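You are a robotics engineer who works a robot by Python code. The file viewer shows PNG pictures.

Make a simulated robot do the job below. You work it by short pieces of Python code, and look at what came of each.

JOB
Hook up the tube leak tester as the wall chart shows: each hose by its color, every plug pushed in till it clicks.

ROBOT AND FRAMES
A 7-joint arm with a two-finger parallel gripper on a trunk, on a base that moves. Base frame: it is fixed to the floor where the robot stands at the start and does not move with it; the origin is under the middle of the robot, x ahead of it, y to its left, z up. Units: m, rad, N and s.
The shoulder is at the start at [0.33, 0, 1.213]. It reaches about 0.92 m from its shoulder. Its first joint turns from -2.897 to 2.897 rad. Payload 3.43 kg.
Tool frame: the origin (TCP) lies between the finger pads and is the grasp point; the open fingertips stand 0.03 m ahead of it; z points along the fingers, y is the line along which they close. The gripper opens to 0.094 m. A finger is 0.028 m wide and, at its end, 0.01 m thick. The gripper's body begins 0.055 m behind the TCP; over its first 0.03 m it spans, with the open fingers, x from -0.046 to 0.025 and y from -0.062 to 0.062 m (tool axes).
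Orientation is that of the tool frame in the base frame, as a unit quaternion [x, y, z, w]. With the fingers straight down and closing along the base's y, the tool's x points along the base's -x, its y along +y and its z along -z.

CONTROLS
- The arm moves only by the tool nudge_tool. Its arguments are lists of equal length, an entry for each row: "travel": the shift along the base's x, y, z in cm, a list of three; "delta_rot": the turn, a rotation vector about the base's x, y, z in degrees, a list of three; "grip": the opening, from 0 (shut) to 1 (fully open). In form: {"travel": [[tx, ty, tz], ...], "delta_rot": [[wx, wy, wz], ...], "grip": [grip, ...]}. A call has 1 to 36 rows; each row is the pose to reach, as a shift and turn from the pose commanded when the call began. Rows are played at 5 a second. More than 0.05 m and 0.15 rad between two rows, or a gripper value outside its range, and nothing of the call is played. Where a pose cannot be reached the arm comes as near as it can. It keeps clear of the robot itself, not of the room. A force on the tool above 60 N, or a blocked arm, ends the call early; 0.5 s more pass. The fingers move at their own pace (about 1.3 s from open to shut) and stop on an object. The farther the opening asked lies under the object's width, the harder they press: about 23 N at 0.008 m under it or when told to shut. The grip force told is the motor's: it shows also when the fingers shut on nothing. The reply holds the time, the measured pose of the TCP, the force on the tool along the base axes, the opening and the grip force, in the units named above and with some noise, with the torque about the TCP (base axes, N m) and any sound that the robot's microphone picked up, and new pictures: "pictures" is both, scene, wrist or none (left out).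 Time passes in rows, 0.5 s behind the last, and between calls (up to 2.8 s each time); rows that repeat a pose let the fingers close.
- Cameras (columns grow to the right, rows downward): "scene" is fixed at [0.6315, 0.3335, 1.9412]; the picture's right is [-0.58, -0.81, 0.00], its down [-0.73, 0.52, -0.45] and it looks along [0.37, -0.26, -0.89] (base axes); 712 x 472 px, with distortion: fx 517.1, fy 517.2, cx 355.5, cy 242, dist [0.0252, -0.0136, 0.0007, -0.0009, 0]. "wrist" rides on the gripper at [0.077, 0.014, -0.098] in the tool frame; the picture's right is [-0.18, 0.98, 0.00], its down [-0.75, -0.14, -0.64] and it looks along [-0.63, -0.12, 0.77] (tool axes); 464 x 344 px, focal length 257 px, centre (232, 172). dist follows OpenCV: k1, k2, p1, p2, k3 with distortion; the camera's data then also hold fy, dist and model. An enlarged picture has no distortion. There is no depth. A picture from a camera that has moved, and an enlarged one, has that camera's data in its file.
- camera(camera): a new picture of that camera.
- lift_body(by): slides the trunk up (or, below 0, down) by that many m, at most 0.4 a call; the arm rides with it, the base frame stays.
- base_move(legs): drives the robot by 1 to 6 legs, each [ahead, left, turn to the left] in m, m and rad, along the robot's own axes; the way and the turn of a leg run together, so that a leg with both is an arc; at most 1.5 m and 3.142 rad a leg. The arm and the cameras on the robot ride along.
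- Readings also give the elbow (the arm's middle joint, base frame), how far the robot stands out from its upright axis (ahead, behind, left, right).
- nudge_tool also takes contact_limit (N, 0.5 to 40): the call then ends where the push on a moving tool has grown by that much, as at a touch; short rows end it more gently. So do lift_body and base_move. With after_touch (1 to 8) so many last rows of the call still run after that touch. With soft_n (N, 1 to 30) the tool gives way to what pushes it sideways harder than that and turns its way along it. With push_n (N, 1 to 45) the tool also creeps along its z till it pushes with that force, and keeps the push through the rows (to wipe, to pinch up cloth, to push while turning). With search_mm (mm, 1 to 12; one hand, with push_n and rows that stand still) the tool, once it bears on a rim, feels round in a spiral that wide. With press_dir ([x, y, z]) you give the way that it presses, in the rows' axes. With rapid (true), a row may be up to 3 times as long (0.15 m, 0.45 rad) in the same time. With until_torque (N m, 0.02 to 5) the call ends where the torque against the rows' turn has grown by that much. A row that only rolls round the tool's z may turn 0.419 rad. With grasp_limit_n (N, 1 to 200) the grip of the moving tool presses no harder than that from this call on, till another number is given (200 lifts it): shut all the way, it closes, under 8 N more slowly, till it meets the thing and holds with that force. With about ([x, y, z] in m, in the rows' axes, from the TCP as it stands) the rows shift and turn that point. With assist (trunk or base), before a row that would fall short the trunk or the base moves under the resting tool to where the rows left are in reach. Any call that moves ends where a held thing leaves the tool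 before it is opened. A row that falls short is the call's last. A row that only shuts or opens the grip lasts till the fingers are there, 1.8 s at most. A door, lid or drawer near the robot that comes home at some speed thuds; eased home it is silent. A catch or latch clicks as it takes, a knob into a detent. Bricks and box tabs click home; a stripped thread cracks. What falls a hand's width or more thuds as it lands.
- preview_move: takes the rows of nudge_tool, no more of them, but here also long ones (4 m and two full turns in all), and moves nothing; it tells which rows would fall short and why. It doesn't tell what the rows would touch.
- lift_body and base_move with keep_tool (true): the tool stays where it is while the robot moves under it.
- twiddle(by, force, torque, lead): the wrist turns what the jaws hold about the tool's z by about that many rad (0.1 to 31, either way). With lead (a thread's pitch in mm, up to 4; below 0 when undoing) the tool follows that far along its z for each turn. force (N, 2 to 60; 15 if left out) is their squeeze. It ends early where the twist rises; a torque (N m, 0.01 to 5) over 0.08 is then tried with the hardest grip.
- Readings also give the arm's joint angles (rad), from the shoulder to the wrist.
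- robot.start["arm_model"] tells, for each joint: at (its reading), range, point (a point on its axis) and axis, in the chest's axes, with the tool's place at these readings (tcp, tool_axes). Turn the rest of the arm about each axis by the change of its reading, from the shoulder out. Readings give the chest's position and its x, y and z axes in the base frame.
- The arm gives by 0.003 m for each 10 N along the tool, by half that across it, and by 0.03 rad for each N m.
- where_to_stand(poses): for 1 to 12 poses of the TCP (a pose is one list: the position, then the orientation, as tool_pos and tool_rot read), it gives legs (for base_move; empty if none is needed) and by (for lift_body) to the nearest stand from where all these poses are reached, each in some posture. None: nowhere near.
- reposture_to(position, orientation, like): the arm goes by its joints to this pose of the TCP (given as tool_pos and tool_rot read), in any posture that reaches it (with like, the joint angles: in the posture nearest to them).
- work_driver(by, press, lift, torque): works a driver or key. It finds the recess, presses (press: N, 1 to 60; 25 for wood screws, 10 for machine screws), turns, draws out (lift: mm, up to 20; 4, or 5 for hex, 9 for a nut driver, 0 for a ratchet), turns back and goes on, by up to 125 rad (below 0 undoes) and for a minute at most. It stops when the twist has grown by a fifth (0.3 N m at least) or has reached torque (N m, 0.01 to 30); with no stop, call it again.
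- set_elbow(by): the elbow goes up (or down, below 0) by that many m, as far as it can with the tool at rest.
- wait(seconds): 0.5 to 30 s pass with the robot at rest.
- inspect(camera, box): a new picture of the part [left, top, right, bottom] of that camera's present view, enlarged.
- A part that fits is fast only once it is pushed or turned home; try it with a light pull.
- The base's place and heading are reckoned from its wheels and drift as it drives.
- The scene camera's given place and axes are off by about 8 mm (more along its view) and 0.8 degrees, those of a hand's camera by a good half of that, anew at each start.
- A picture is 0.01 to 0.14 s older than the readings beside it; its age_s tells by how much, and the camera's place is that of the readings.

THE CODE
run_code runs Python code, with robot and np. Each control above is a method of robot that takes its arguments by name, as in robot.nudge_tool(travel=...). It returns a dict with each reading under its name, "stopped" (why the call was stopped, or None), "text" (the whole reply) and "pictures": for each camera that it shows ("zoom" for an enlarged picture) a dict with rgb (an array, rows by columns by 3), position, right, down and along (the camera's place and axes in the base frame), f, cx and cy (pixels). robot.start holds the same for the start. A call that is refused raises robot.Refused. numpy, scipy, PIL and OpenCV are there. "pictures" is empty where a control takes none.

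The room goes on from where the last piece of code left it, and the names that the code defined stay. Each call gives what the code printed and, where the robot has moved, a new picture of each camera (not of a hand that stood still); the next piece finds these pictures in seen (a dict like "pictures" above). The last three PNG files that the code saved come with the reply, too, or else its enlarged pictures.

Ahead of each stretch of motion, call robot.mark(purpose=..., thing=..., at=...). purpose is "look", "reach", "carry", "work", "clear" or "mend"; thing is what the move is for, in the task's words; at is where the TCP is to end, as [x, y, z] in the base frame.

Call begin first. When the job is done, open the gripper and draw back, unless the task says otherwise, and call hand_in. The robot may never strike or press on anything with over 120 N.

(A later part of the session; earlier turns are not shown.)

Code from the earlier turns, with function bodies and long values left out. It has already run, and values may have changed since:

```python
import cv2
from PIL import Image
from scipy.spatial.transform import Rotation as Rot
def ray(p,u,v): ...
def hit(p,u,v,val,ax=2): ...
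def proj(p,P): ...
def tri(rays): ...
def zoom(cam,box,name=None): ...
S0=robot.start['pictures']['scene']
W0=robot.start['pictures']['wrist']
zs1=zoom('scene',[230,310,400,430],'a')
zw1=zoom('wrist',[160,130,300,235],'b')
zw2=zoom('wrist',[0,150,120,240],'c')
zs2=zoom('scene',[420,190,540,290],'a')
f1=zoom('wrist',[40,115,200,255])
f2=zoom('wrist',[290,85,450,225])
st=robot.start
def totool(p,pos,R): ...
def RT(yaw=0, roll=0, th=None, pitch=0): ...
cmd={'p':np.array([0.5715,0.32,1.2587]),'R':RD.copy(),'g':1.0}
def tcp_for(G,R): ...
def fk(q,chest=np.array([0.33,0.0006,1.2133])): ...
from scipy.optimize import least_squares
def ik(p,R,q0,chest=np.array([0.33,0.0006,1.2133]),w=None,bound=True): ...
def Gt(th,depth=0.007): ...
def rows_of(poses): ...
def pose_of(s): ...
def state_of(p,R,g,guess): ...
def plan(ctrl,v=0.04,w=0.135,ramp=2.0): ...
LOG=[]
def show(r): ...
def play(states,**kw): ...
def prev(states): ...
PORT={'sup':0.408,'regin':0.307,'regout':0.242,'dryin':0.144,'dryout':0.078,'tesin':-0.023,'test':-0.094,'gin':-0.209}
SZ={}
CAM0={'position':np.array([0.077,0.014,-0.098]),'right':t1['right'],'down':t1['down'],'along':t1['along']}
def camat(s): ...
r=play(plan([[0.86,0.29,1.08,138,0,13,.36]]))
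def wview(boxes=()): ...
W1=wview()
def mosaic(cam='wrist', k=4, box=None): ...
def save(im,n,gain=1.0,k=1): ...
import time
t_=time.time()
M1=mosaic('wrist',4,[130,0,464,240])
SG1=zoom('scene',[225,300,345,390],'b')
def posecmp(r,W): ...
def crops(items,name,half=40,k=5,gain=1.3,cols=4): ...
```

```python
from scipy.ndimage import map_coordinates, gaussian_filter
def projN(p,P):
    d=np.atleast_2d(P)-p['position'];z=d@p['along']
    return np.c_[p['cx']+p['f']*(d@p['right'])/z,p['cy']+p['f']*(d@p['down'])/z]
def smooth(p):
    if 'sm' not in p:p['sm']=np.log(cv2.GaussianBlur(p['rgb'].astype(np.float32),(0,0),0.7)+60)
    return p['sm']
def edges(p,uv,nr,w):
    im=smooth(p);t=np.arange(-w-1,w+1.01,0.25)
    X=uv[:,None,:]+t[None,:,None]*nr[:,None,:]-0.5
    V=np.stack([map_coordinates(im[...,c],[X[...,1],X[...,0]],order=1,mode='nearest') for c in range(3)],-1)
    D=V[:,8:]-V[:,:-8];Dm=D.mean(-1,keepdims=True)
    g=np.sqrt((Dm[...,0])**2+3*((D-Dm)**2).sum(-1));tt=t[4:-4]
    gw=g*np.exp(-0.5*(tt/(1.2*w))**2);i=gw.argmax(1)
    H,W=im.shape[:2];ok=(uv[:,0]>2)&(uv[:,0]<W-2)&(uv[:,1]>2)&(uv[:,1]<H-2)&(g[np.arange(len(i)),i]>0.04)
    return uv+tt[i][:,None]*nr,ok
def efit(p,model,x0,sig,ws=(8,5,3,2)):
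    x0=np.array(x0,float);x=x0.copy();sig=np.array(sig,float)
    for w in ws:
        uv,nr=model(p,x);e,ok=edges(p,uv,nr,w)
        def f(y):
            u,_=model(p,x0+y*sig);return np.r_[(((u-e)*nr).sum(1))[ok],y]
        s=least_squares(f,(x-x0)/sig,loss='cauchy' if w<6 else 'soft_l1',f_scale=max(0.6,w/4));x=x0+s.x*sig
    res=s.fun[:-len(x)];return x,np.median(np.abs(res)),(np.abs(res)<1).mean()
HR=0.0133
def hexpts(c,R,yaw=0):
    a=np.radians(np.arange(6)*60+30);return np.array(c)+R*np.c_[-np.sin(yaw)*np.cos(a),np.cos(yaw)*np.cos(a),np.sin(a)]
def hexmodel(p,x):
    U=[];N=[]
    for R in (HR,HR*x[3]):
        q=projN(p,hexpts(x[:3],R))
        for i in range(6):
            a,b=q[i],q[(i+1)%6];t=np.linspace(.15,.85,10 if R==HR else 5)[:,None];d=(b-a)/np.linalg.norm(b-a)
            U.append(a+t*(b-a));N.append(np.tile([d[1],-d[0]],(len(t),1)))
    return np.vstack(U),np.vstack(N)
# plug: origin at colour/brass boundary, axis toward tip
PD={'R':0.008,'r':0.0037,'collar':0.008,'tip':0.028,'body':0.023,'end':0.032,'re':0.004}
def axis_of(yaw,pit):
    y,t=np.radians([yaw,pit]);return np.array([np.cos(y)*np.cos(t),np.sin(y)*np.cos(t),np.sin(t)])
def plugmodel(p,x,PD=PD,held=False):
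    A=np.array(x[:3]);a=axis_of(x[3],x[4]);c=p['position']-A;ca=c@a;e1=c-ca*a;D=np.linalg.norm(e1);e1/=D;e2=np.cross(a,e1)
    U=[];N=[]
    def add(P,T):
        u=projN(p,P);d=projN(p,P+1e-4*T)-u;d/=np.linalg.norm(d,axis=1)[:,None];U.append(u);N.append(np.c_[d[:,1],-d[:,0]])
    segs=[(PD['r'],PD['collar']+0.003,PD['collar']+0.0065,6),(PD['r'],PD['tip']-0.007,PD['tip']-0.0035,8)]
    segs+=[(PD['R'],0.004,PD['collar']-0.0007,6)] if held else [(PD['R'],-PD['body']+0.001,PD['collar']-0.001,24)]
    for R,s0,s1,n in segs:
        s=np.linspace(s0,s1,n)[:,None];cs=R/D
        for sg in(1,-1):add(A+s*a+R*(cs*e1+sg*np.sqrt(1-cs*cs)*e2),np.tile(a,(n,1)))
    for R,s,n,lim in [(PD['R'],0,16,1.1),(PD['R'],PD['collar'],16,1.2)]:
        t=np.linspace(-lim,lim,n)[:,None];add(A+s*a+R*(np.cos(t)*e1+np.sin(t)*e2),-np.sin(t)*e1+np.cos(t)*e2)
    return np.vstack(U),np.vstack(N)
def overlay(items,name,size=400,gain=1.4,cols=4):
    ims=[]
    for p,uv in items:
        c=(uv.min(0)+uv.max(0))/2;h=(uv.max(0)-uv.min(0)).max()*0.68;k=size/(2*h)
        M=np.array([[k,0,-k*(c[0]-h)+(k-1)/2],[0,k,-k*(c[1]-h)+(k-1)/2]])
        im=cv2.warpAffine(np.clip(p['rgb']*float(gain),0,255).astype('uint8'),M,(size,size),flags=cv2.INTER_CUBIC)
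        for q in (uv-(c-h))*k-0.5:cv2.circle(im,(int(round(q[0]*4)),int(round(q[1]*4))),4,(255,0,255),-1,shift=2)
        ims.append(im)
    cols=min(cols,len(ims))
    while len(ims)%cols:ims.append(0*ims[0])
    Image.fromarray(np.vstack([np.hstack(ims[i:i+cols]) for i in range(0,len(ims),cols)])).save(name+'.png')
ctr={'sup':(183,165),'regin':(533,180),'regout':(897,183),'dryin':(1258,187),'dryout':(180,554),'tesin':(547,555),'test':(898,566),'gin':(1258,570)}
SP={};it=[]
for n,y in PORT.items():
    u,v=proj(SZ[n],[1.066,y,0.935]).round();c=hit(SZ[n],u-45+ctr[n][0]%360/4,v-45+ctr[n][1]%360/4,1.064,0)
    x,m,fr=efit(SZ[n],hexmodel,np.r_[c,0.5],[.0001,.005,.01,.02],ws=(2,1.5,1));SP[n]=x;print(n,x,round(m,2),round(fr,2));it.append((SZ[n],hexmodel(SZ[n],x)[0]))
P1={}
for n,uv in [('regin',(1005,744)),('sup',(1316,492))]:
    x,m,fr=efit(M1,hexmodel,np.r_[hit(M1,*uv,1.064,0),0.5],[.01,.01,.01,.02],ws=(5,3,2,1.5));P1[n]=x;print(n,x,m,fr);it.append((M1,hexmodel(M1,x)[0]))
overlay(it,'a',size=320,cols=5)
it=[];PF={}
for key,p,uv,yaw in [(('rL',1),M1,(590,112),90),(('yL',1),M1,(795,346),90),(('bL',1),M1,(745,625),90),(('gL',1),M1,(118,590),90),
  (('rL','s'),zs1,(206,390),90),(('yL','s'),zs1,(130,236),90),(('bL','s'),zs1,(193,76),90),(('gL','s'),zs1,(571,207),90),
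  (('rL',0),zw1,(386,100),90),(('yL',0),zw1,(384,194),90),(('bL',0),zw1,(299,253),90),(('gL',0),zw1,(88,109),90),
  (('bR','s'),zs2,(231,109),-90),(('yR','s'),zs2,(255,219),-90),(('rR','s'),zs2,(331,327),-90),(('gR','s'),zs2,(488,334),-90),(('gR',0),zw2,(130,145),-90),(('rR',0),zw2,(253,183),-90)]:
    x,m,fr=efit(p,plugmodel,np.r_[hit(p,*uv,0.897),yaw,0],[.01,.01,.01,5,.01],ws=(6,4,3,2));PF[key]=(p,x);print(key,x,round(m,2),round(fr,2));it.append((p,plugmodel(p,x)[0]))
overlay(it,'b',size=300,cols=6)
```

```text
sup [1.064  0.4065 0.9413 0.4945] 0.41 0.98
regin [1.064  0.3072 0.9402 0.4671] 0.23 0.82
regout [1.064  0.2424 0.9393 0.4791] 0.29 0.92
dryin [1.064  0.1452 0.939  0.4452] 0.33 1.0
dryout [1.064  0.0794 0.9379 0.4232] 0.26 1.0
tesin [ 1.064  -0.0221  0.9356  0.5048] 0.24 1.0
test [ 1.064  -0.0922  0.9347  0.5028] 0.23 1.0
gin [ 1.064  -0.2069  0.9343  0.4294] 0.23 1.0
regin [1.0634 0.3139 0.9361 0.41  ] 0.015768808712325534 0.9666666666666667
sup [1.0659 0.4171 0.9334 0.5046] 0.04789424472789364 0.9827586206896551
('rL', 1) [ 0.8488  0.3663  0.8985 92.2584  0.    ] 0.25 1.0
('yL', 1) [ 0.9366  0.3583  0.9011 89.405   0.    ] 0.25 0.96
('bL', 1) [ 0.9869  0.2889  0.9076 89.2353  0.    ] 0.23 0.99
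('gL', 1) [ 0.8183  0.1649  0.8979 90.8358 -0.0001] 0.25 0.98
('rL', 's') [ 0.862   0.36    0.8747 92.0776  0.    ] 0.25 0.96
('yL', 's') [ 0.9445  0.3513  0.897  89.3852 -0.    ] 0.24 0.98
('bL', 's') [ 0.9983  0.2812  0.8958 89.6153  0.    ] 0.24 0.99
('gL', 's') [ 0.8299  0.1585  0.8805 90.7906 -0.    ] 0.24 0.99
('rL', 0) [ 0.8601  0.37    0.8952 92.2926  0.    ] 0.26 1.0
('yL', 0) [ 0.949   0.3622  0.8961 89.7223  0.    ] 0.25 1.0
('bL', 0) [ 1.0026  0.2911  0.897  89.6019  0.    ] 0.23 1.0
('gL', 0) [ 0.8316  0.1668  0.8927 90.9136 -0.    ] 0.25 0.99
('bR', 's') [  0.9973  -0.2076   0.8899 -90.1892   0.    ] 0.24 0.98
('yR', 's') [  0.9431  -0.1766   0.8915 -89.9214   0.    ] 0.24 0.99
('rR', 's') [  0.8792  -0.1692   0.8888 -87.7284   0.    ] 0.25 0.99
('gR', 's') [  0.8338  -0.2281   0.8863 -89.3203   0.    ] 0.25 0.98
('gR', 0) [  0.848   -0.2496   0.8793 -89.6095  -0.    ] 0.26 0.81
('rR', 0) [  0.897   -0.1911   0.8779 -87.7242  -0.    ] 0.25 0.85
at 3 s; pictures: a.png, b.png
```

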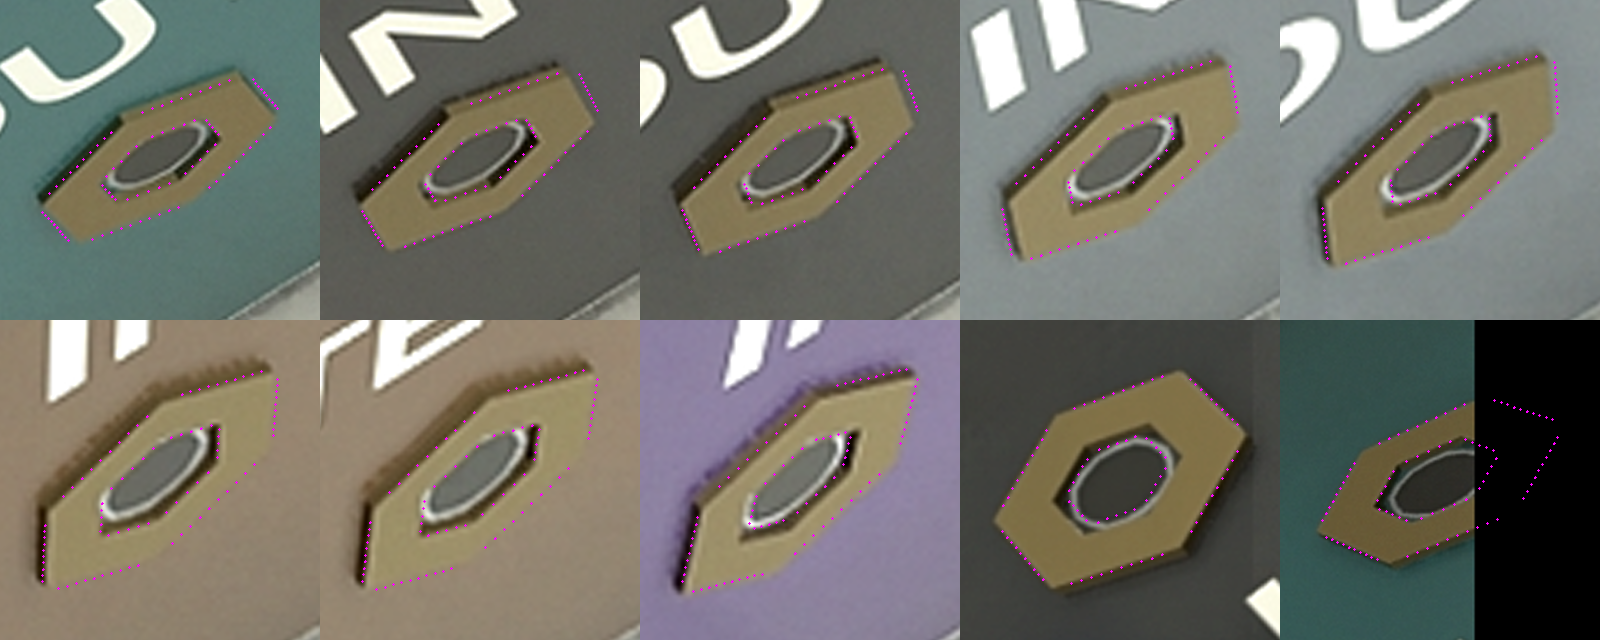

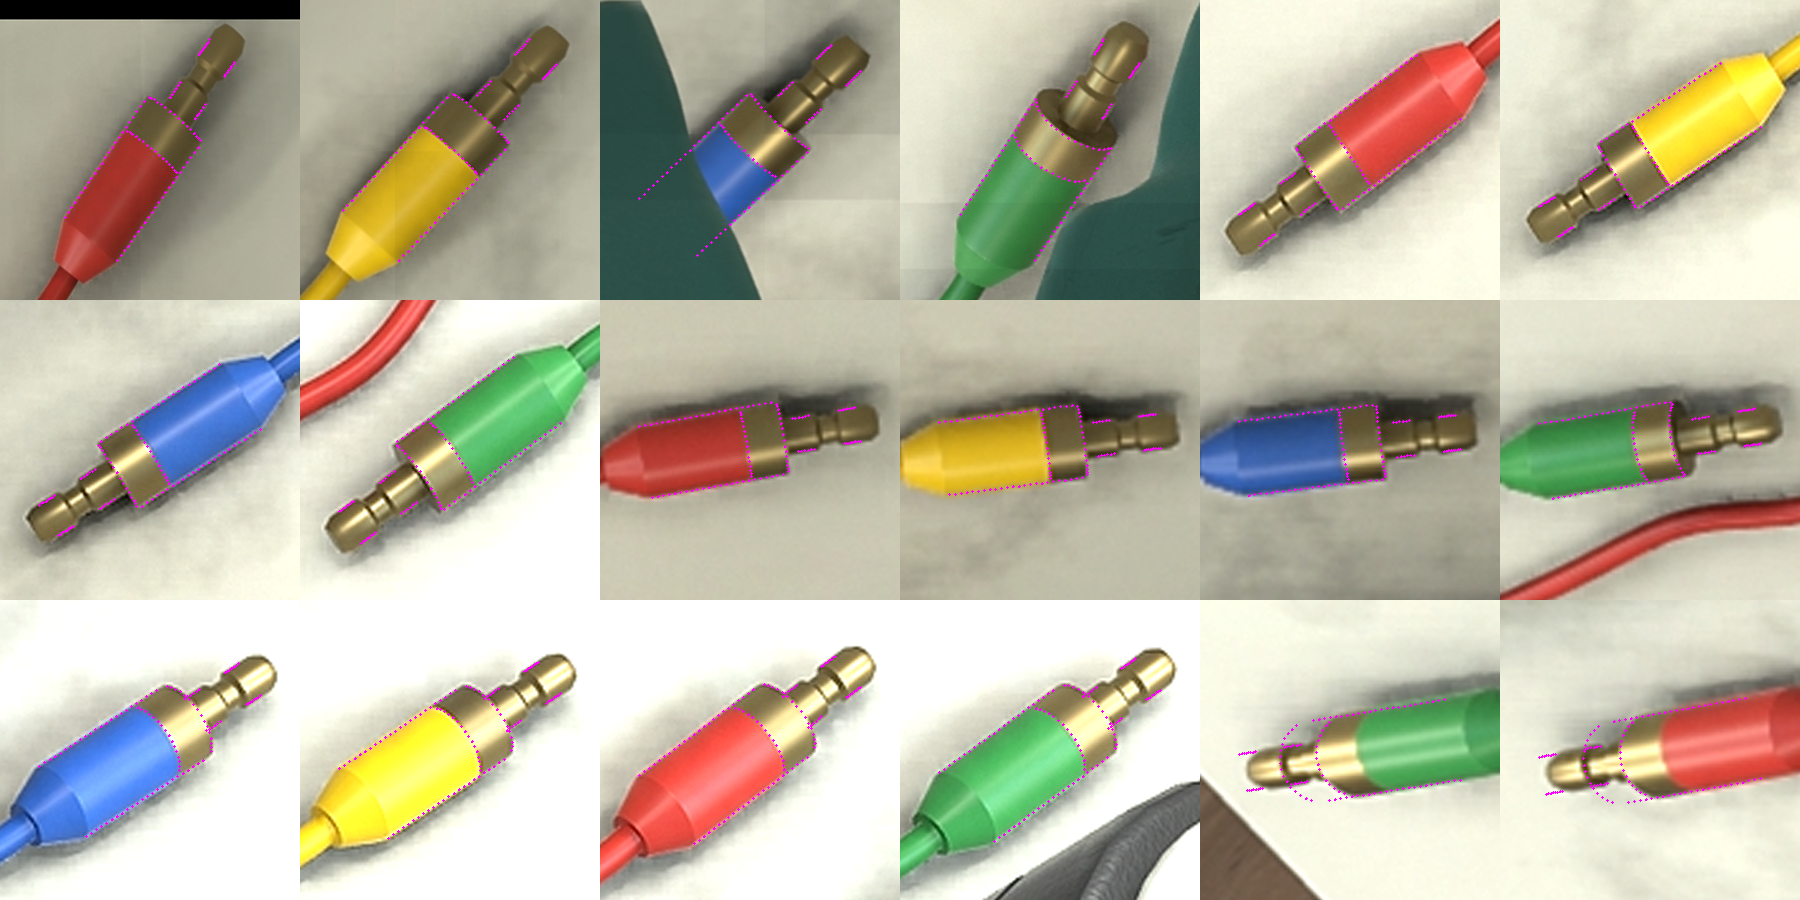

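```python
for key,p,uv,yaw in [(('gR',0),zw2,(137,144),-90),(('rR',0),zw2,(259,182),-88)]:
    x,m,fr=efit(p,plugmodel,np.r_[hit(p,*uv,0.897),yaw,0],[.01,.01,.01,5,.01],ws=(4,3,2));PF[key]=(p,x);print(key,x,m,fr)
al=np.array([-0.6302,-0.1195,0.7672]);al/=np.linalg.norm(al);ri=np.array([al[1],-al[0],0]);ri/=np.linalg.norm(ri);RC=np.c_[ri,np.cross(al,ri),al];PC=np.array([0.0768,0.0145,-0.098])
def toolpose(r,W):
    Rc=np.c_[W['right'],W['down'],W['along']]@RC.T
    R=Rot.concatenate([Rot.from_matrix(Rc),Rot.from_quat(r['tool_rot'])]).mean([0.75,0.25]).as_matrix()
    P,_=fk(r['joint angles'],np.array(r['chest position']))
    return 0.55*(W['position']-R@PC)+0.3*np.array(r['tool_pos'])+0.15*P[7],R
VIEW={0:toolpose(st,W0),1:toolpose(LOG[0][0],W1)};GW={0:0.094,1:0.0356}
def nrm(p,uv):return np.array([(uv[0]-p['cx'])/p['f'],(uv[1]-p['cy'])/p['f']])
OBS=[] # (view, feature, xy, sigma)
for (n,v),(p,x) in PF.items():OBS.append((v,n,nrm(p,projN(p,x[:3])[0]),0.7/p['f']))
for n,x in SP.items():OBS.append(('s',n,nrm(SZ[n],projN(SZ[n],x[:3])[0]),1.0/SZ[n]['f']))
OBS.append((1,'regin',nrm(M1,projN(M1,P1['regin'][:3])[0]),0.7/M1['f']));OBS.append((1,'sup',nrm(M1,projN(M1,P1['sup'][:3])[0]),1.5/M1['f']))
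for v,p,uv,f in [(1,M1,(267.5,484),(1,-1,1)),(1,M1,(534,437.5),(1,1,1)),(1,M1,(315.5,637),(-1,-1,1)),(0,f1,(299.5,36),(1,-1,0)),(0,f1,(340.5,125),(-1,-1,0)),(0,f2,(107.5,37),(1,1,0)),(0,f2,(104,144),(-1,1,0)),('s',SG1,(356.3,366.5),(1,1,1)),('s',SG1,(474.5,380.3),(1,-1,1))]:
    OBS.append((v,f,nrm(p,uv),1.0/p['f']))
RS=Rot.from_matrix(np.c_[S0['right'],S0['down'],S0['along']]).as_matrix()
EXTRA=[]
def BA(verbose=True):
    P={'wp':(np.zeros(3),.003),'wr':(np.zeros(3),.006),'sp':(np.zeros(3),.007),'sr':(np.zeros(3),.01),'zp':([0.895],.1),'port':([1.064,0.936],.1),'pyaw':([0.],.01),'fing':([0.0138,0.0003,0.030],.0004)}
    for v in VIEW:P['vp',v]=(np.zeros(3),.0006);P['vr',v]=(np.zeros(3),.0012);P['gw',v]=([GW[v]],.0004)
    for v,f,xy,s in OBS:
        if isinstance(f,str) and f not in P:
            P[f]=([PORT[f]],1) if f in PORT else ([x for (n,_),(p,x) in PF.items() if n==f][0][:2],1)
    keys=list(P);x0=np.concatenate([np.array(P[k][0],float) for k in keys]);sg=np.concatenate([np.full(len(P[k][0]),P[k][1]) for k in keys]);idx=np.cumsum([0]+[len(P[k][0]) for k in keys])
    def un(y):x=x0+y*sg;return {k:x[idx[i]:idx[i+1]] for i,k in enumerate(keys)}
    def f(y):
        X=un(y);T={v:(VIEW[v][0]+X['vp',v],Rot.from_rotvec(X['vr',v]).as_matrix()@VIEW[v][1]) for v in VIEW}
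        Rw=Rot.from_rotvec(X['wr']).as_matrix()@RC
        C={v:(T[v][0]+T[v][1]@(PC+X['wp']),T[v][1]@Rw) for v in VIEW};C['s']=(S0['position']+X['sp'],Rot.from_rotvec(X['sr']).as_matrix()@RS)
        out=[]
        for v,ft,xy,s in OBS:
            if isinstance(ft,tuple):Q=T[ft[2]][0]+T[ft[2]][1]@np.array([ft[0]*X['fing'][0],ft[1]*(X['gw',ft[2]][0]/2+X['fing'][1]),X['fing'][2]])
            elif ft in PORT:Q=np.array([X['port'][0]+X['pyaw'][0]*(X[ft][0]-0.2),X[ft][0],X['port'][1]])
            else:Q=np.r_[X[ft],X['zp']]
            d=C[v][1].T@(Q-C[v][0]);out.append((d[:2]/d[2]-xy)/s)
        return np.r_[np.concatenate(out),y,[e(X) for e in EXTRA]]
    s=least_squares(f,np.zeros(len(x0)),loss='soft_l1',f_scale=2,x_scale='jac');X=un(s.x);sd=np.sqrt(np.diag(np.linalg.inv(s.jac.T@s.jac)))*sg
    if verbose:
        for i,k in enumerate(keys):
            if verbose==2 or not isinstance(k,tuple):print(k,X[k],'+-',sd[idx[i]:idx[i+1]])
        rr=s.fun[:2*len(OBS)].reshape(-1,2);print('rms',rr.std(),[(o[0],o[1],e.round(1)) for o,e in zip(OBS,rr) if abs(e).max()>2])
    return X
X=BA(2)
```

```text
('gR', 0) [  0.8421  -0.2314   0.8872 -89.2302   0.0001] 0.2496709780773499 0.9813084112149533
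('rR', 0) [  0.8874  -0.1704   0.889  -87.4614   0.    ] 0.2304410829555765 0.9532710280373832
wp [ 0.0013 -0.0006 -0.    ] +- [0.0007 0.0004 0.0009]
wr [0.0023 0.0041 0.0003] +- [0.0022 0.0025 0.002 ]
sp [-0.0035 -0.0027  0.0017] +- [0.0028 0.0028 0.0029]
sr [0.0084 0.006  0.0053] +- [0.0032 0.0031 0.0023]
zp [0.9072] +- [0.0016]
port [1.0508 0.9474] +- [0.0014 0.0018]
pyaw [0.0037] +- [0.0027]
fing [0.0136 0.0007 0.03  ] +- [0.0001 0.0002 0.0004]
('vp', 0) [-0.0001 -0.0003 -0.0003] +- [0.0006 0.0006 0.0006]
('vr', 0) [ 0.0003  0.0005 -0.0005] +- [0.0011 0.0012 0.001 ]
('gw', 0) [0.094] +- [0.0004]
('vp', 1) [0.0001 0.0003 0.0003] +- [0.0006 0.0006 0.0006]
('vr', 1) [-0.0002 -0.0001  0.0001] +- [0.0011 0.0012 0.0011]
('gw', 1) [0.0358] +- [0.0003]
rL [0.8454 0.3664] +- [0.0008 0.0009]
yL [0.9318 0.3588] +- [0.001  0.0009]
bL [0.9844 0.2897] +- [0.0012 0.0009]
gL [0.816  0.1703] +- [0.0008 0.001 ]
bR [ 0.9828 -0.1883] +- [0.0017 0.0021]
yR [ 0.9302 -0.1592] +- [0.0015 0.002 ]
rR [ 0.8669 -0.1513] +- [0.0014 0.0019]
gR [ 0.8224 -0.2078] +- [0.0014 0.0022]
sup [0.414] +- [0.0011]
regin [0.3156] +- [0.001]
regout [0.2512] +- [0.001]
dryin [0.1552] +- [0.0012]
dryout [0.0905] +- [0.0013]
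tesin [-0.0088] +- [0.0016]
test [-0.0772] +- [0.0018]
gin [-0.1891] +- [0.0022]
rms 0.38467033504252135 []
at 3 s; pictures: none, as the robot has not moved
```

```python
s=[0.984,0.272,0.945,89.5,0,40,.36]
p,R,g=pose_of(s);q,e=ik(p,R,r['joint angles']);P,_=fk(q);print(q,P[3],P[4],P[5])
r=play(plan([[0.96,0.275,1.0,100,0,35,.36],s]))
W2=wview();posecmp(r,W2);VIEW[2]=toolpose(r,W2);GW[2]=r['gripper_width']
M2=mosaic('wrist',4,[130,0,464,240]);save(M2,'a',1.4)
```

```text
[ 0.1791  1.3314 -1.4205  0.6376 -1.1673  1.1973 -1.2727] [ 0.6923 -0.0275  1.1312] [ 0.8014 -0.0146  1.1105] [0.9828 0.1304 1.127 ]
t 5.4 stopped None 
 meas [ 0.9844  0.2697  0.9455 89.8758  0.1318 40.2775  0.0356] 
 cmd  [ 0.984  0.272  0.945 89.5    0.    40.     0.36 ] 
 F [0.1, -0.6, 0.6] M [0.0, 0.0, -0.02] gf 0.0 q [0.182, 1.332, -1.417, 0.635, -1.164, 1.204, -1.281] elbow [0.6937, -0.0302, 1.1313] chest [0.3301, 0.0006, 1.2128]
 extra {"joints allow a turn about the tool's z of": [4.363, -1.745]}
tool_pos [0.9844 0.2598 0.9704] fk [0.9845 0.2598 0.9711] from cam [0.9845 0.261  0.9698] cmd [0.9839 0.2622 0.97  ] base [-0.0007, -0.0015, -0.002]
 cam axes in tool [-0.6331 -0.1161  0.7653] [-0.1833  0.9831 -0.0025] | fk [-0.6323 -0.1181  0.7657] [-0.1827  0.9832  0.0009] fk rot err [0.2086 0.0168 0.2273]
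at 5 s; pictures: scene, wrist, a.png
```

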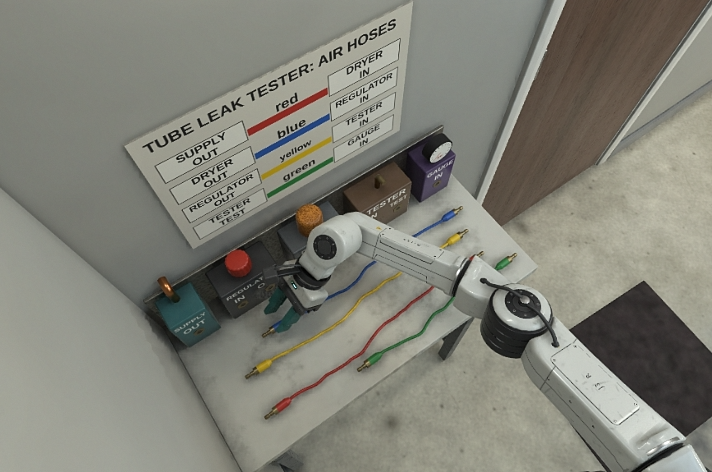

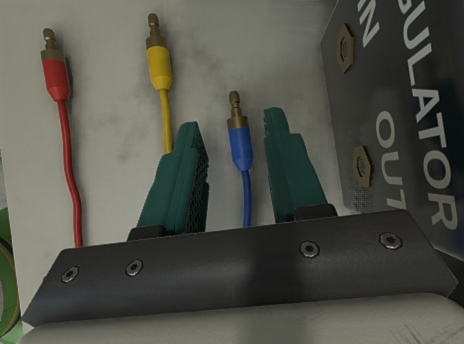

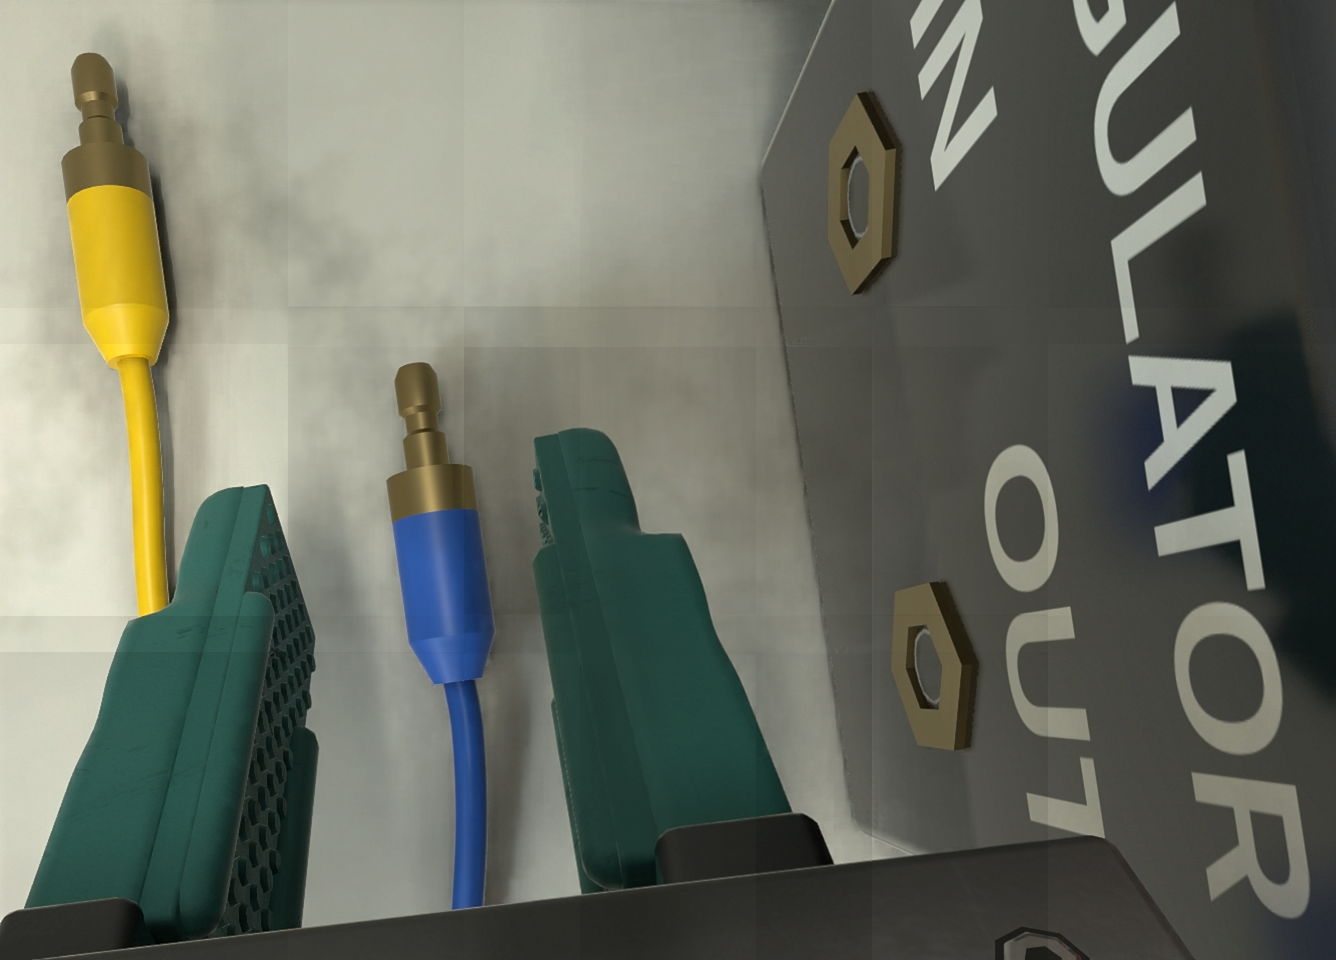

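```python
def cal(p,v):
    pos,R=VIEW[v] if not isinstance(v,tuple) else v
    if not isinstance(v,tuple) and ('vp',v) in X:pos=pos+X['vp',v];R=Rot.from_rotvec(X['vr',v]).as_matrix()@R
    q=dict(p);Rw=R@Rot.from_rotvec(X['wr']).as_matrix()@RC;q['position']=pos+R@(PC+X['wp']);q['right'],q['down'],q['along']=Rw.T;return q
def cals(p):
    q=dict(p);q['position']=S0['position']+X['sp'];q['right'],q['down'],q['along']=(Rot.from_rotvec(X['sr']).as_matrix()@RS).T;return q
HR=0.0127
z2r=zoom('wrist',[10,20,120,110])
C2=cal(M2,2);it=[]
for n,p,uv,yaw in [('bL',C2,(435,516),89.5),('yL',C2,(109,200),89.5),('rL',cal(z2r,2),None,92)]:
    A=hit(p,*uv,0.907) if uv else np.r_[X[n],0.907]
    x,m,fr=efit(p,plugmodel,np.r_[A,yaw,0],[.01,.01,.01,5,.01],ws=(10,6,4,3,2));PF[n,2]=(p,x);print(n,x,m,fr);it.append((p,plugmodel(p,x)[0]))
    OBS.append((2,n,nrm(p,projN(p,x[:3])[0]),0.7/p['f']))
for n,uv in [('regin',(855,198)),('regout',(925,668))]:
    x,m,fr=efit(C2,hexmodel,np.r_[hit(C2,*uv,1.051,0),0.52],[.01,.01,.01,.002],ws=(3,3,2,1.5));print(n,x,m,fr);it.append((C2,hexmodel(C2,x)[0]))
    OBS.append((2,n,nrm(C2,projN(C2,x[:3])[0]),0.7/C2['f']))
overlay(it,'a',size=500,cols=3)
X=BA(2)
```

```text
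bL [ 0.9846  0.2906  0.9049 89.7176  0.0001] 0.27126635035106533 0.9259259259259259
yL [ 0.9321  0.3589  0.908  90.2175 -0.    ] 0.2541279109562112 0.9801980198019802
rL [ 0.8462  0.3658  0.9087 92.7848  0.0001] 0.24665678915493527 0.9019607843137255
regin [1.0507 0.3167 0.9486 0.5195] 0.01947836766250751 1.0
regout [1.0504 0.2521 0.9486 0.519 ] 0.05173301464764953 1.0
wp [ 0.0013 -0.0009  0.    ] +- [0.0006 0.0003 0.0009]
wr [ 0.0003  0.0037 -0.0002] +- [0.0018 0.0019 0.0017]
sp [-0.0042 -0.0039  0.0007] +- [0.0025 0.0025 0.0024]
sr [0.01   0.0049 0.0054] +- [0.0027 0.0025 0.002 ]
zp [0.9071] +- [0.0011]
port [1.0499 0.9495] +- [0.0007 0.0011]
pyaw [0.0043] +- [0.0025]
fing [0.0136 0.0007 0.03  ] +- [0.0001 0.0002 0.0004]
('vp', 0) [-0.     -0.0005 -0.0004] +- [0.0006 0.0006 0.0006]
('vr', 0) [-0.0001  0.0004 -0.0003] +- [0.001  0.0011 0.001 ]
('gw', 0) [0.094] +- [0.0004]
('vp', 1) [0.     0.0005 0.0006] +- [0.0004 0.0005 0.0005]
('vr', 1) [-0.     -0.0004  0.0006] +- [0.0011 0.0011 0.001 ]
('gw', 1) [0.0358] +- [0.0003]
('vp', 2) [ 0.0001  0.     -0.0002] +- [0.0005 0.0005 0.0005]
('vr', 2) [ 0.0001  0.0002 -0.0009] +- [0.0012 0.0011 0.001 ]
('gw', 2) [0.0356] +- [0.0004]
rL [0.8456 0.3668] +- [0.0005 0.0006]
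yL [0.9322 0.3593] +- [0.0005 0.0006]
bL [0.9849 0.2902] +- [0.0005 0.0006]
gL [0.8162 0.1707] +- [0.0005 0.0007]
bR [ 0.9827 -0.1871] +- [0.0013 0.0014]
yR [ 0.9302 -0.1581] +- [0.0012 0.0013]
rR [ 0.867  -0.1502] +- [0.0011 0.0013]
gR [ 0.8224 -0.2066] +- [0.0011 0.0015]
sup [0.4141] +- [0.0007]
regin [0.3162] +- [0.0006]
regout [0.252] +- [0.0006]
dryin [0.1561] +- [0.0008]
dryout [0.0916] +- [0.0008]
tesin [-0.0073] +- [0.001]
test [-0.0754] +- [0.0011]
gin [-0.1869] +- [0.0014]
rms 0.41759388585716084 []
at 5 s; pictures: a.png
```

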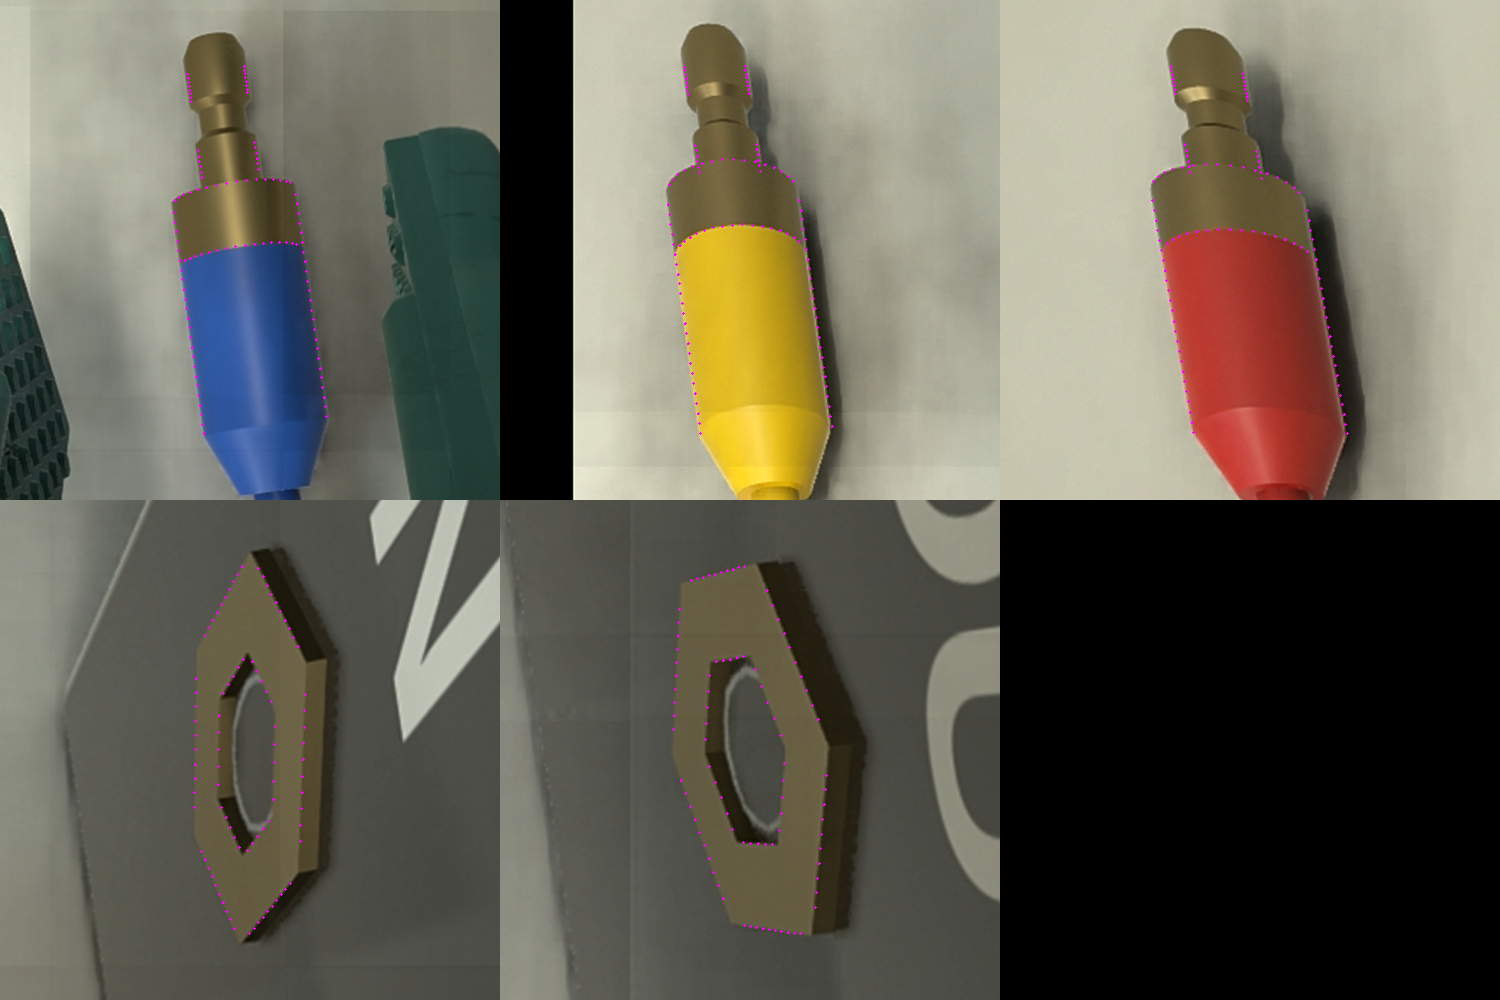

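```python
def rebase(d):
    cmd['s'][:3]+=d;cmd['p']=cmd['p']+d
rebase(np.array([0.0003,-0.002,0.0005]))
tgt=np.array([0.9848,0.2743,0.9068,89.6,0,40,.36])
robot.mark(purpose='reach',thing='blue hose, left plug',at=pose_of(tgt)[0].tolist())
def lerp(a,b,fr):return [np.array(a)+(np.array(b)-np.array(a))*f for f in fr]
r=play(lerp(cmd['s'],tgt,[.25,.55,.78,.9,.96,1]))
W3=wview();posecmp(r,W3);VIEW[3]=toolpose(r,W3);GW[3]=r['gripper_width']
def wz(P,v,half=45):
    W=cal(wview(),v);u,vv=proj(W,P);hu=half;hv=half*344/464
    u=np.clip(u,hu,464-hu);vv=np.clip(vv,hv,344-hv)
    return cal(zoom('wrist',[u-hu,vv-hv,u+hu,vv+hv]),v)
def fitplug(A,yaw,v,half=85,pit=0,ws=(10,6,4,3,2)):
    p=wz(A,v,half);x,m,fr=efit(p,plugmodel,np.r_[A,yaw,pit],[.005,.005,.003,4,.01],ws=ws);return p,x,m,fr
def fitport(c,v,half=45,ws=(6,4,3,2,1.5)):
    p=wz(c,v,half);x,m,fr=efit(p,hexmodel,np.r_[c,0.52],[.003,.003,.003,.002],ws=ws);return p,x,m,fr
it=[]
p,x,m,fr=fitplug(np.r_[X['bL'],0.907],89.6,3);print(x,m,fr);it.append((p,plugmodel(p,x)[0]));pb=(p,x)
p,x,m,fr=fitport([1.0505,0.252,0.949],3,ws=(3,2,1.5));print(x,m,fr);it.append((p,hexmodel(p,x)[0]));pr=(p,x)
overlay(it,'a',size=500)
```

```text
t 6.8 stopped None 
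 meas [ 0.9836  0.275   0.9071 89.9517  0.1039 40.0977  0.0356] 
 cmd  [ 0.9848  0.2743  0.9068 89.6     0.     40.      0.36  ] 
 F [-0.6, -0.6, 0.0] M [0.0, -0.01, 0.0] gf 0.1 q [0.15, 1.283, -1.422, 0.579, -1.164, 1.171, -1.337] elbow [0.6878, -0.0155, 1.1131] chest [0.3301, 0.0005, 1.2128]
 extra {"joints allow a turn about the tool's z of": [4.363, -1.571]}
tool_pos [0.9836 0.2652 0.9321] fk [0.9829 0.2658 0.9342] from cam [0.9834 0.2669 0.9325] cmd [0.9847 0.2645 0.9318] base [-0.0007, -0.0015, -0.002]
 cam axes in tool [-0.6312 -0.1166  0.7668] [-0.1853  0.9827 -0.0031] | fk [-0.6318 -0.1188  0.766 ] [-0.1853  0.9827 -0.0004] fk rot err [ 0.1417 -0.0229  0.2451]
[ 0.9847  0.2913  0.9042 89.5783  0.0001] 0.2574774245842592 0.9626168224299065
[1.05   0.2519 0.9492 0.5195] 0.1477781829602073 0.8421052631578947
at 7 s; pictures: scene, wrist, a.png
```

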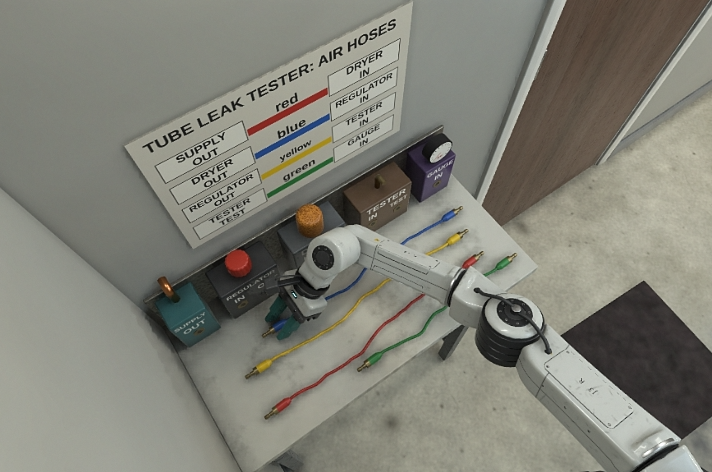

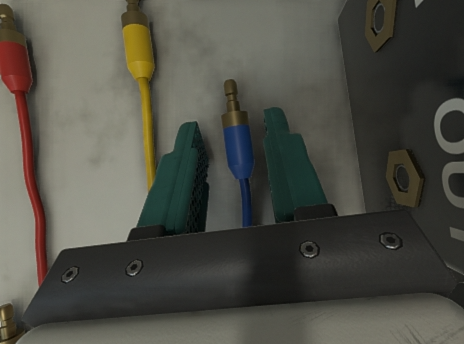

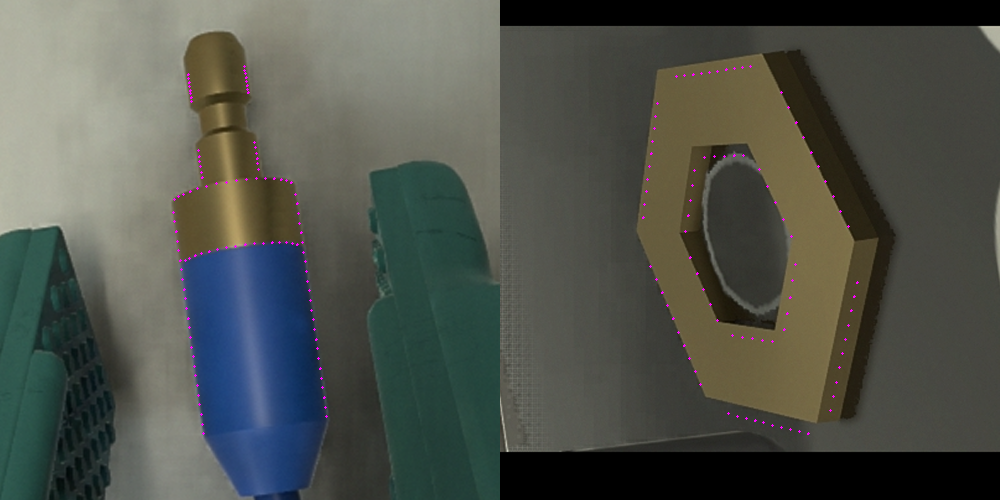

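```python
def coarse(p,model,x0,rng=0.003,step=0.00025,depths=(0,)):
    x0=np.array(x0,float);d=x0[:3]-p['position'];D=d@p['along'];im=cv2.GaussianBlur(smooth(p),(0,0),1.2);best=(-1,None)
    g=np.arange(-rng,rng+1e-9,step);dx,dy=[a.ravel() for a in np.meshgrid(g,g)];sh=np.c_[dx,dy]*p['f']/D
    for dd in depths:
        x=x0.copy();x[:3]+=d/np.linalg.norm(d)*dd;uv,nr=model(p,x);V=[]
        for sg in(1,-1):
            Xs=uv[None]+sh[:,None]+sg*2*nr[None]-0.5
            V.append(np.stack([map_coordinates(im[...,c],[Xs[...,1],Xs[...,0]],order=1,mode='nearest') for c in range(3)],-1))
        Df=V[0]-V[1];Dm=Df.mean(-1,keepdims=True);sc=np.minimum(np.sqrt(Dm[...,0]**2+3*((Df-Dm)**2).sum(-1)),0.3).mean(1);i=sc.argmax()
        if sc[i]>best[0]:x[:3]+=dx[i]*p['right']+dy[i]*p['down'];best=(sc[i],x)
    return best[1]
def fitport(c,v,half=55):
    p=wz(c,v,half);x0=coarse(p,hexmodel,np.r_[c,0.52],depths=(-.002,0,.002));x,m,fr=efit(p,hexmodel,x0,[.003,.003,.003,.002],ws=(4,3,2,2));return p,x,m,fr
def fitplug(A,yaw,v,half=85,pit=0,rng=0.006):
    p=wz(A,v,half);x0=coarse(p,plugmodel,np.r_[A,yaw,pit],rng,0.0004);x,m,fr=efit(p,plugmodel,x0,[.005,.005,.003,4,.01],ws=(8,6,4,3,2));return p,x,m,fr
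p,x,m,fr=fitport([1.0505,0.252,0.949],3);print(x,m,fr);overlay([(p,hexmodel(p,x)[0])],'a')
OBS.append((3,'regout',nrm(p,projN(p,x[:3])[0]),0.7/p['f']));p,x=pb;OBS.append((3,'bL',nrm(p,projN(p,x[:3])[0]),0.7/p['f']))
X=BA(False);print(X['zp'],X['port'],X['bL'],X['vp',3])
t2_=cmd['s'].copy();t2_[:3]+=[0.0008,-0.001,-0.004]
r=play(lerp(cmd['s'],t2_,np.arange(1,8)/7),contact_limit=2.5)
print(r['text'])
W=wview();posecmp(r,W);T=toolpose(r,W);print(state_of(*T,0,cmd['s'][3:6]))
```

```text
[1.0503 0.2525 0.9482 0.5195] 0.24955900928951902 1.0
[0.907] [1.0499 0.9493] [0.9849 0.2904] [ 0.0001 -0.0004  0.0003]
t 8.1 stopped stopped in row 4: the force on the tool changed by as much as was asked; the commanded pose now lies on the row's line, as far along as the tool got 
 meas [ 0.9839  0.2768  0.9062 89.9239  0.0277 40.0216  0.0356] 
 cmd  [ 0.9839  0.2768  0.9062 89.9239  0.0277 40.0216  0.36  ] 
 F [-1.0, 1.1, 1.2] M [0.02, -0.02, 0.02] gf 0.0 q [0.145, 1.281, -1.421, 0.567, -1.162, 1.171, -1.344] elbow [0.6886, -0.0149, 1.1116] chest [0.33, 0.0005, 1.2128]
 extra {"joints allow a turn about the tool's z of": [4.363, -1.571], 'stopped in row 4': "the force on the tool changed by as much as was asked; the commanded pose now lies on the row's line, as far along as the tool got"}
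clock: 8.1
tool_pos: [0.9839, 0.267, 0.9312]
tool_rot: [0.665, 0.664, 0.242, -0.242]
wrist_force: [-1.0, 1.1, 1.2]
moment: [0.02, -0.02, 0.02]
gripper_width: 0.0356
gripper_force: 0.0
joint angles: [0.145, 1.281, -1.421, 0.567, -1.162, 1.171, -1.344]
elbow: [0.6886, -0.0149, 1.1116]
joints allow a turn about the tool's z of: [4.363, -1.571]
trunk travel left (down, up): [-0.408, 0.202]
robot x, y, heading: [-0.0007, -0.0015, -0.002]
stands out: [1.045, 0.45, 0.312, 0.291]
chest position: [0.33, 0.0005, 1.2128]
chest axes: [[1.0, 0.0, -0.0002], [0.0, 1.0, 0.0], [0.0002, 0.0, 1.0]]
stopped in row 4: the force on the tool changed by as much as was asked; the commanded pose now lies on the row's line, as far along as the tool got
tool_pos [0.9839 0.267  0.9312] fk [0.9838 0.2656 0.9321] from cam [0.9845 0.267  0.9317] cmd [0.9839 0.267  0.9312] base [-0.0007, -0.0015, -0.002]
 cam axes in tool [-0.6292 -0.1185  0.7681] [-0.184   0.9828  0.0011] | fk [-0.631  -0.119   0.7666] [-0.182   0.9832  0.003 ] fk rot err [ 0.1167 -0.0272 -0.1723]
[ 0.984   0.2768  0.9067 90.022  -0.0137 40.0946  0.    ]
at 8 s; pictures: scene, wrist, a.png
```

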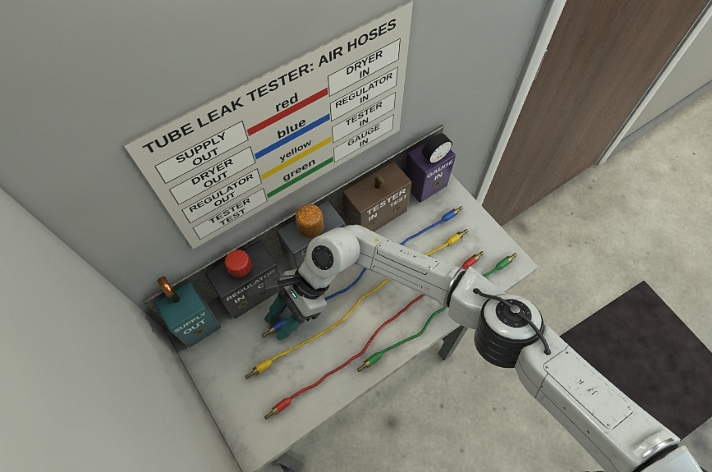

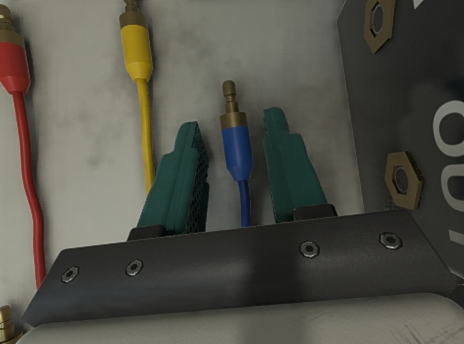

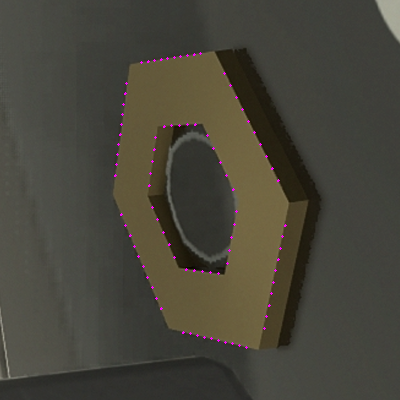

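```python
def setcmd(T):
    cmd['p'],cmd['R']=T[0].copy(),T[1].copy();cmd['s']=state_of(*T,cmd['s'][6],cmd['s'][3:6])
setcmd(T)
EXTRA.append(lambda X:(X['zp'][0]-0.9075)/0.0005)
tgt=cmd['s'].copy();tgt[:3]=[0.9847,0.2748,0.9073];tgt[6]=0
robot.mark(purpose='reach',thing='blue hose, left plug',at=pose_of(tgt)[0].tolist())
r=play([tgt]*3)
def now(r):
    T=toolpose(r,wview());print(' fused',state_of(*T,0,cmd['s'][3:6])[:6]);return T
T=now(r)
def heldmodel(p,x):return plugmodel(p,x,held=True)
p,x,m,fr=fitplug([0.9847,0.2908,0.9075],90,T,rng=0.002);print(x,m,fr,T[1].T@(x[:3]-T[0]));overlay([(p,plugmodel(p,x)[0])],'a',size=800,gain=1.8)
```

```text
t 8.9 stopped None 
 meas [ 0.9853  0.2743  0.9065 89.5641 -0.013  40.1738  0.0143] 
 cmd  [ 0.9847  0.2748  0.9073 90.022  -0.0137 40.0946  0.    ] 
 F [0.7, 0.5, -0.5] M [-0.03, -0.01, 0.01] gf 22.4 q [0.15, 1.283, -1.421, 0.572, -1.164, 1.171, -1.339] elbow [0.6895, -0.0209, 1.1126] chest [0.3312, -0.0003, 1.2125]
 extra {'mean force': [-0.05, -0.07, 0.02], "joints allow a turn about the tool's z of": [4.363, -1.571]}
 fused [ 0.9849  0.2745  0.9076 89.6491 -0.0234 40.0223]
[ 0.9841  0.2902  0.9074 87.2613  0.    ] 0.9952653910011195 0.5 [ 0.0033 -0.0009  0.0357]
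at 9 s; pictures: scene, wrist, a.png
```

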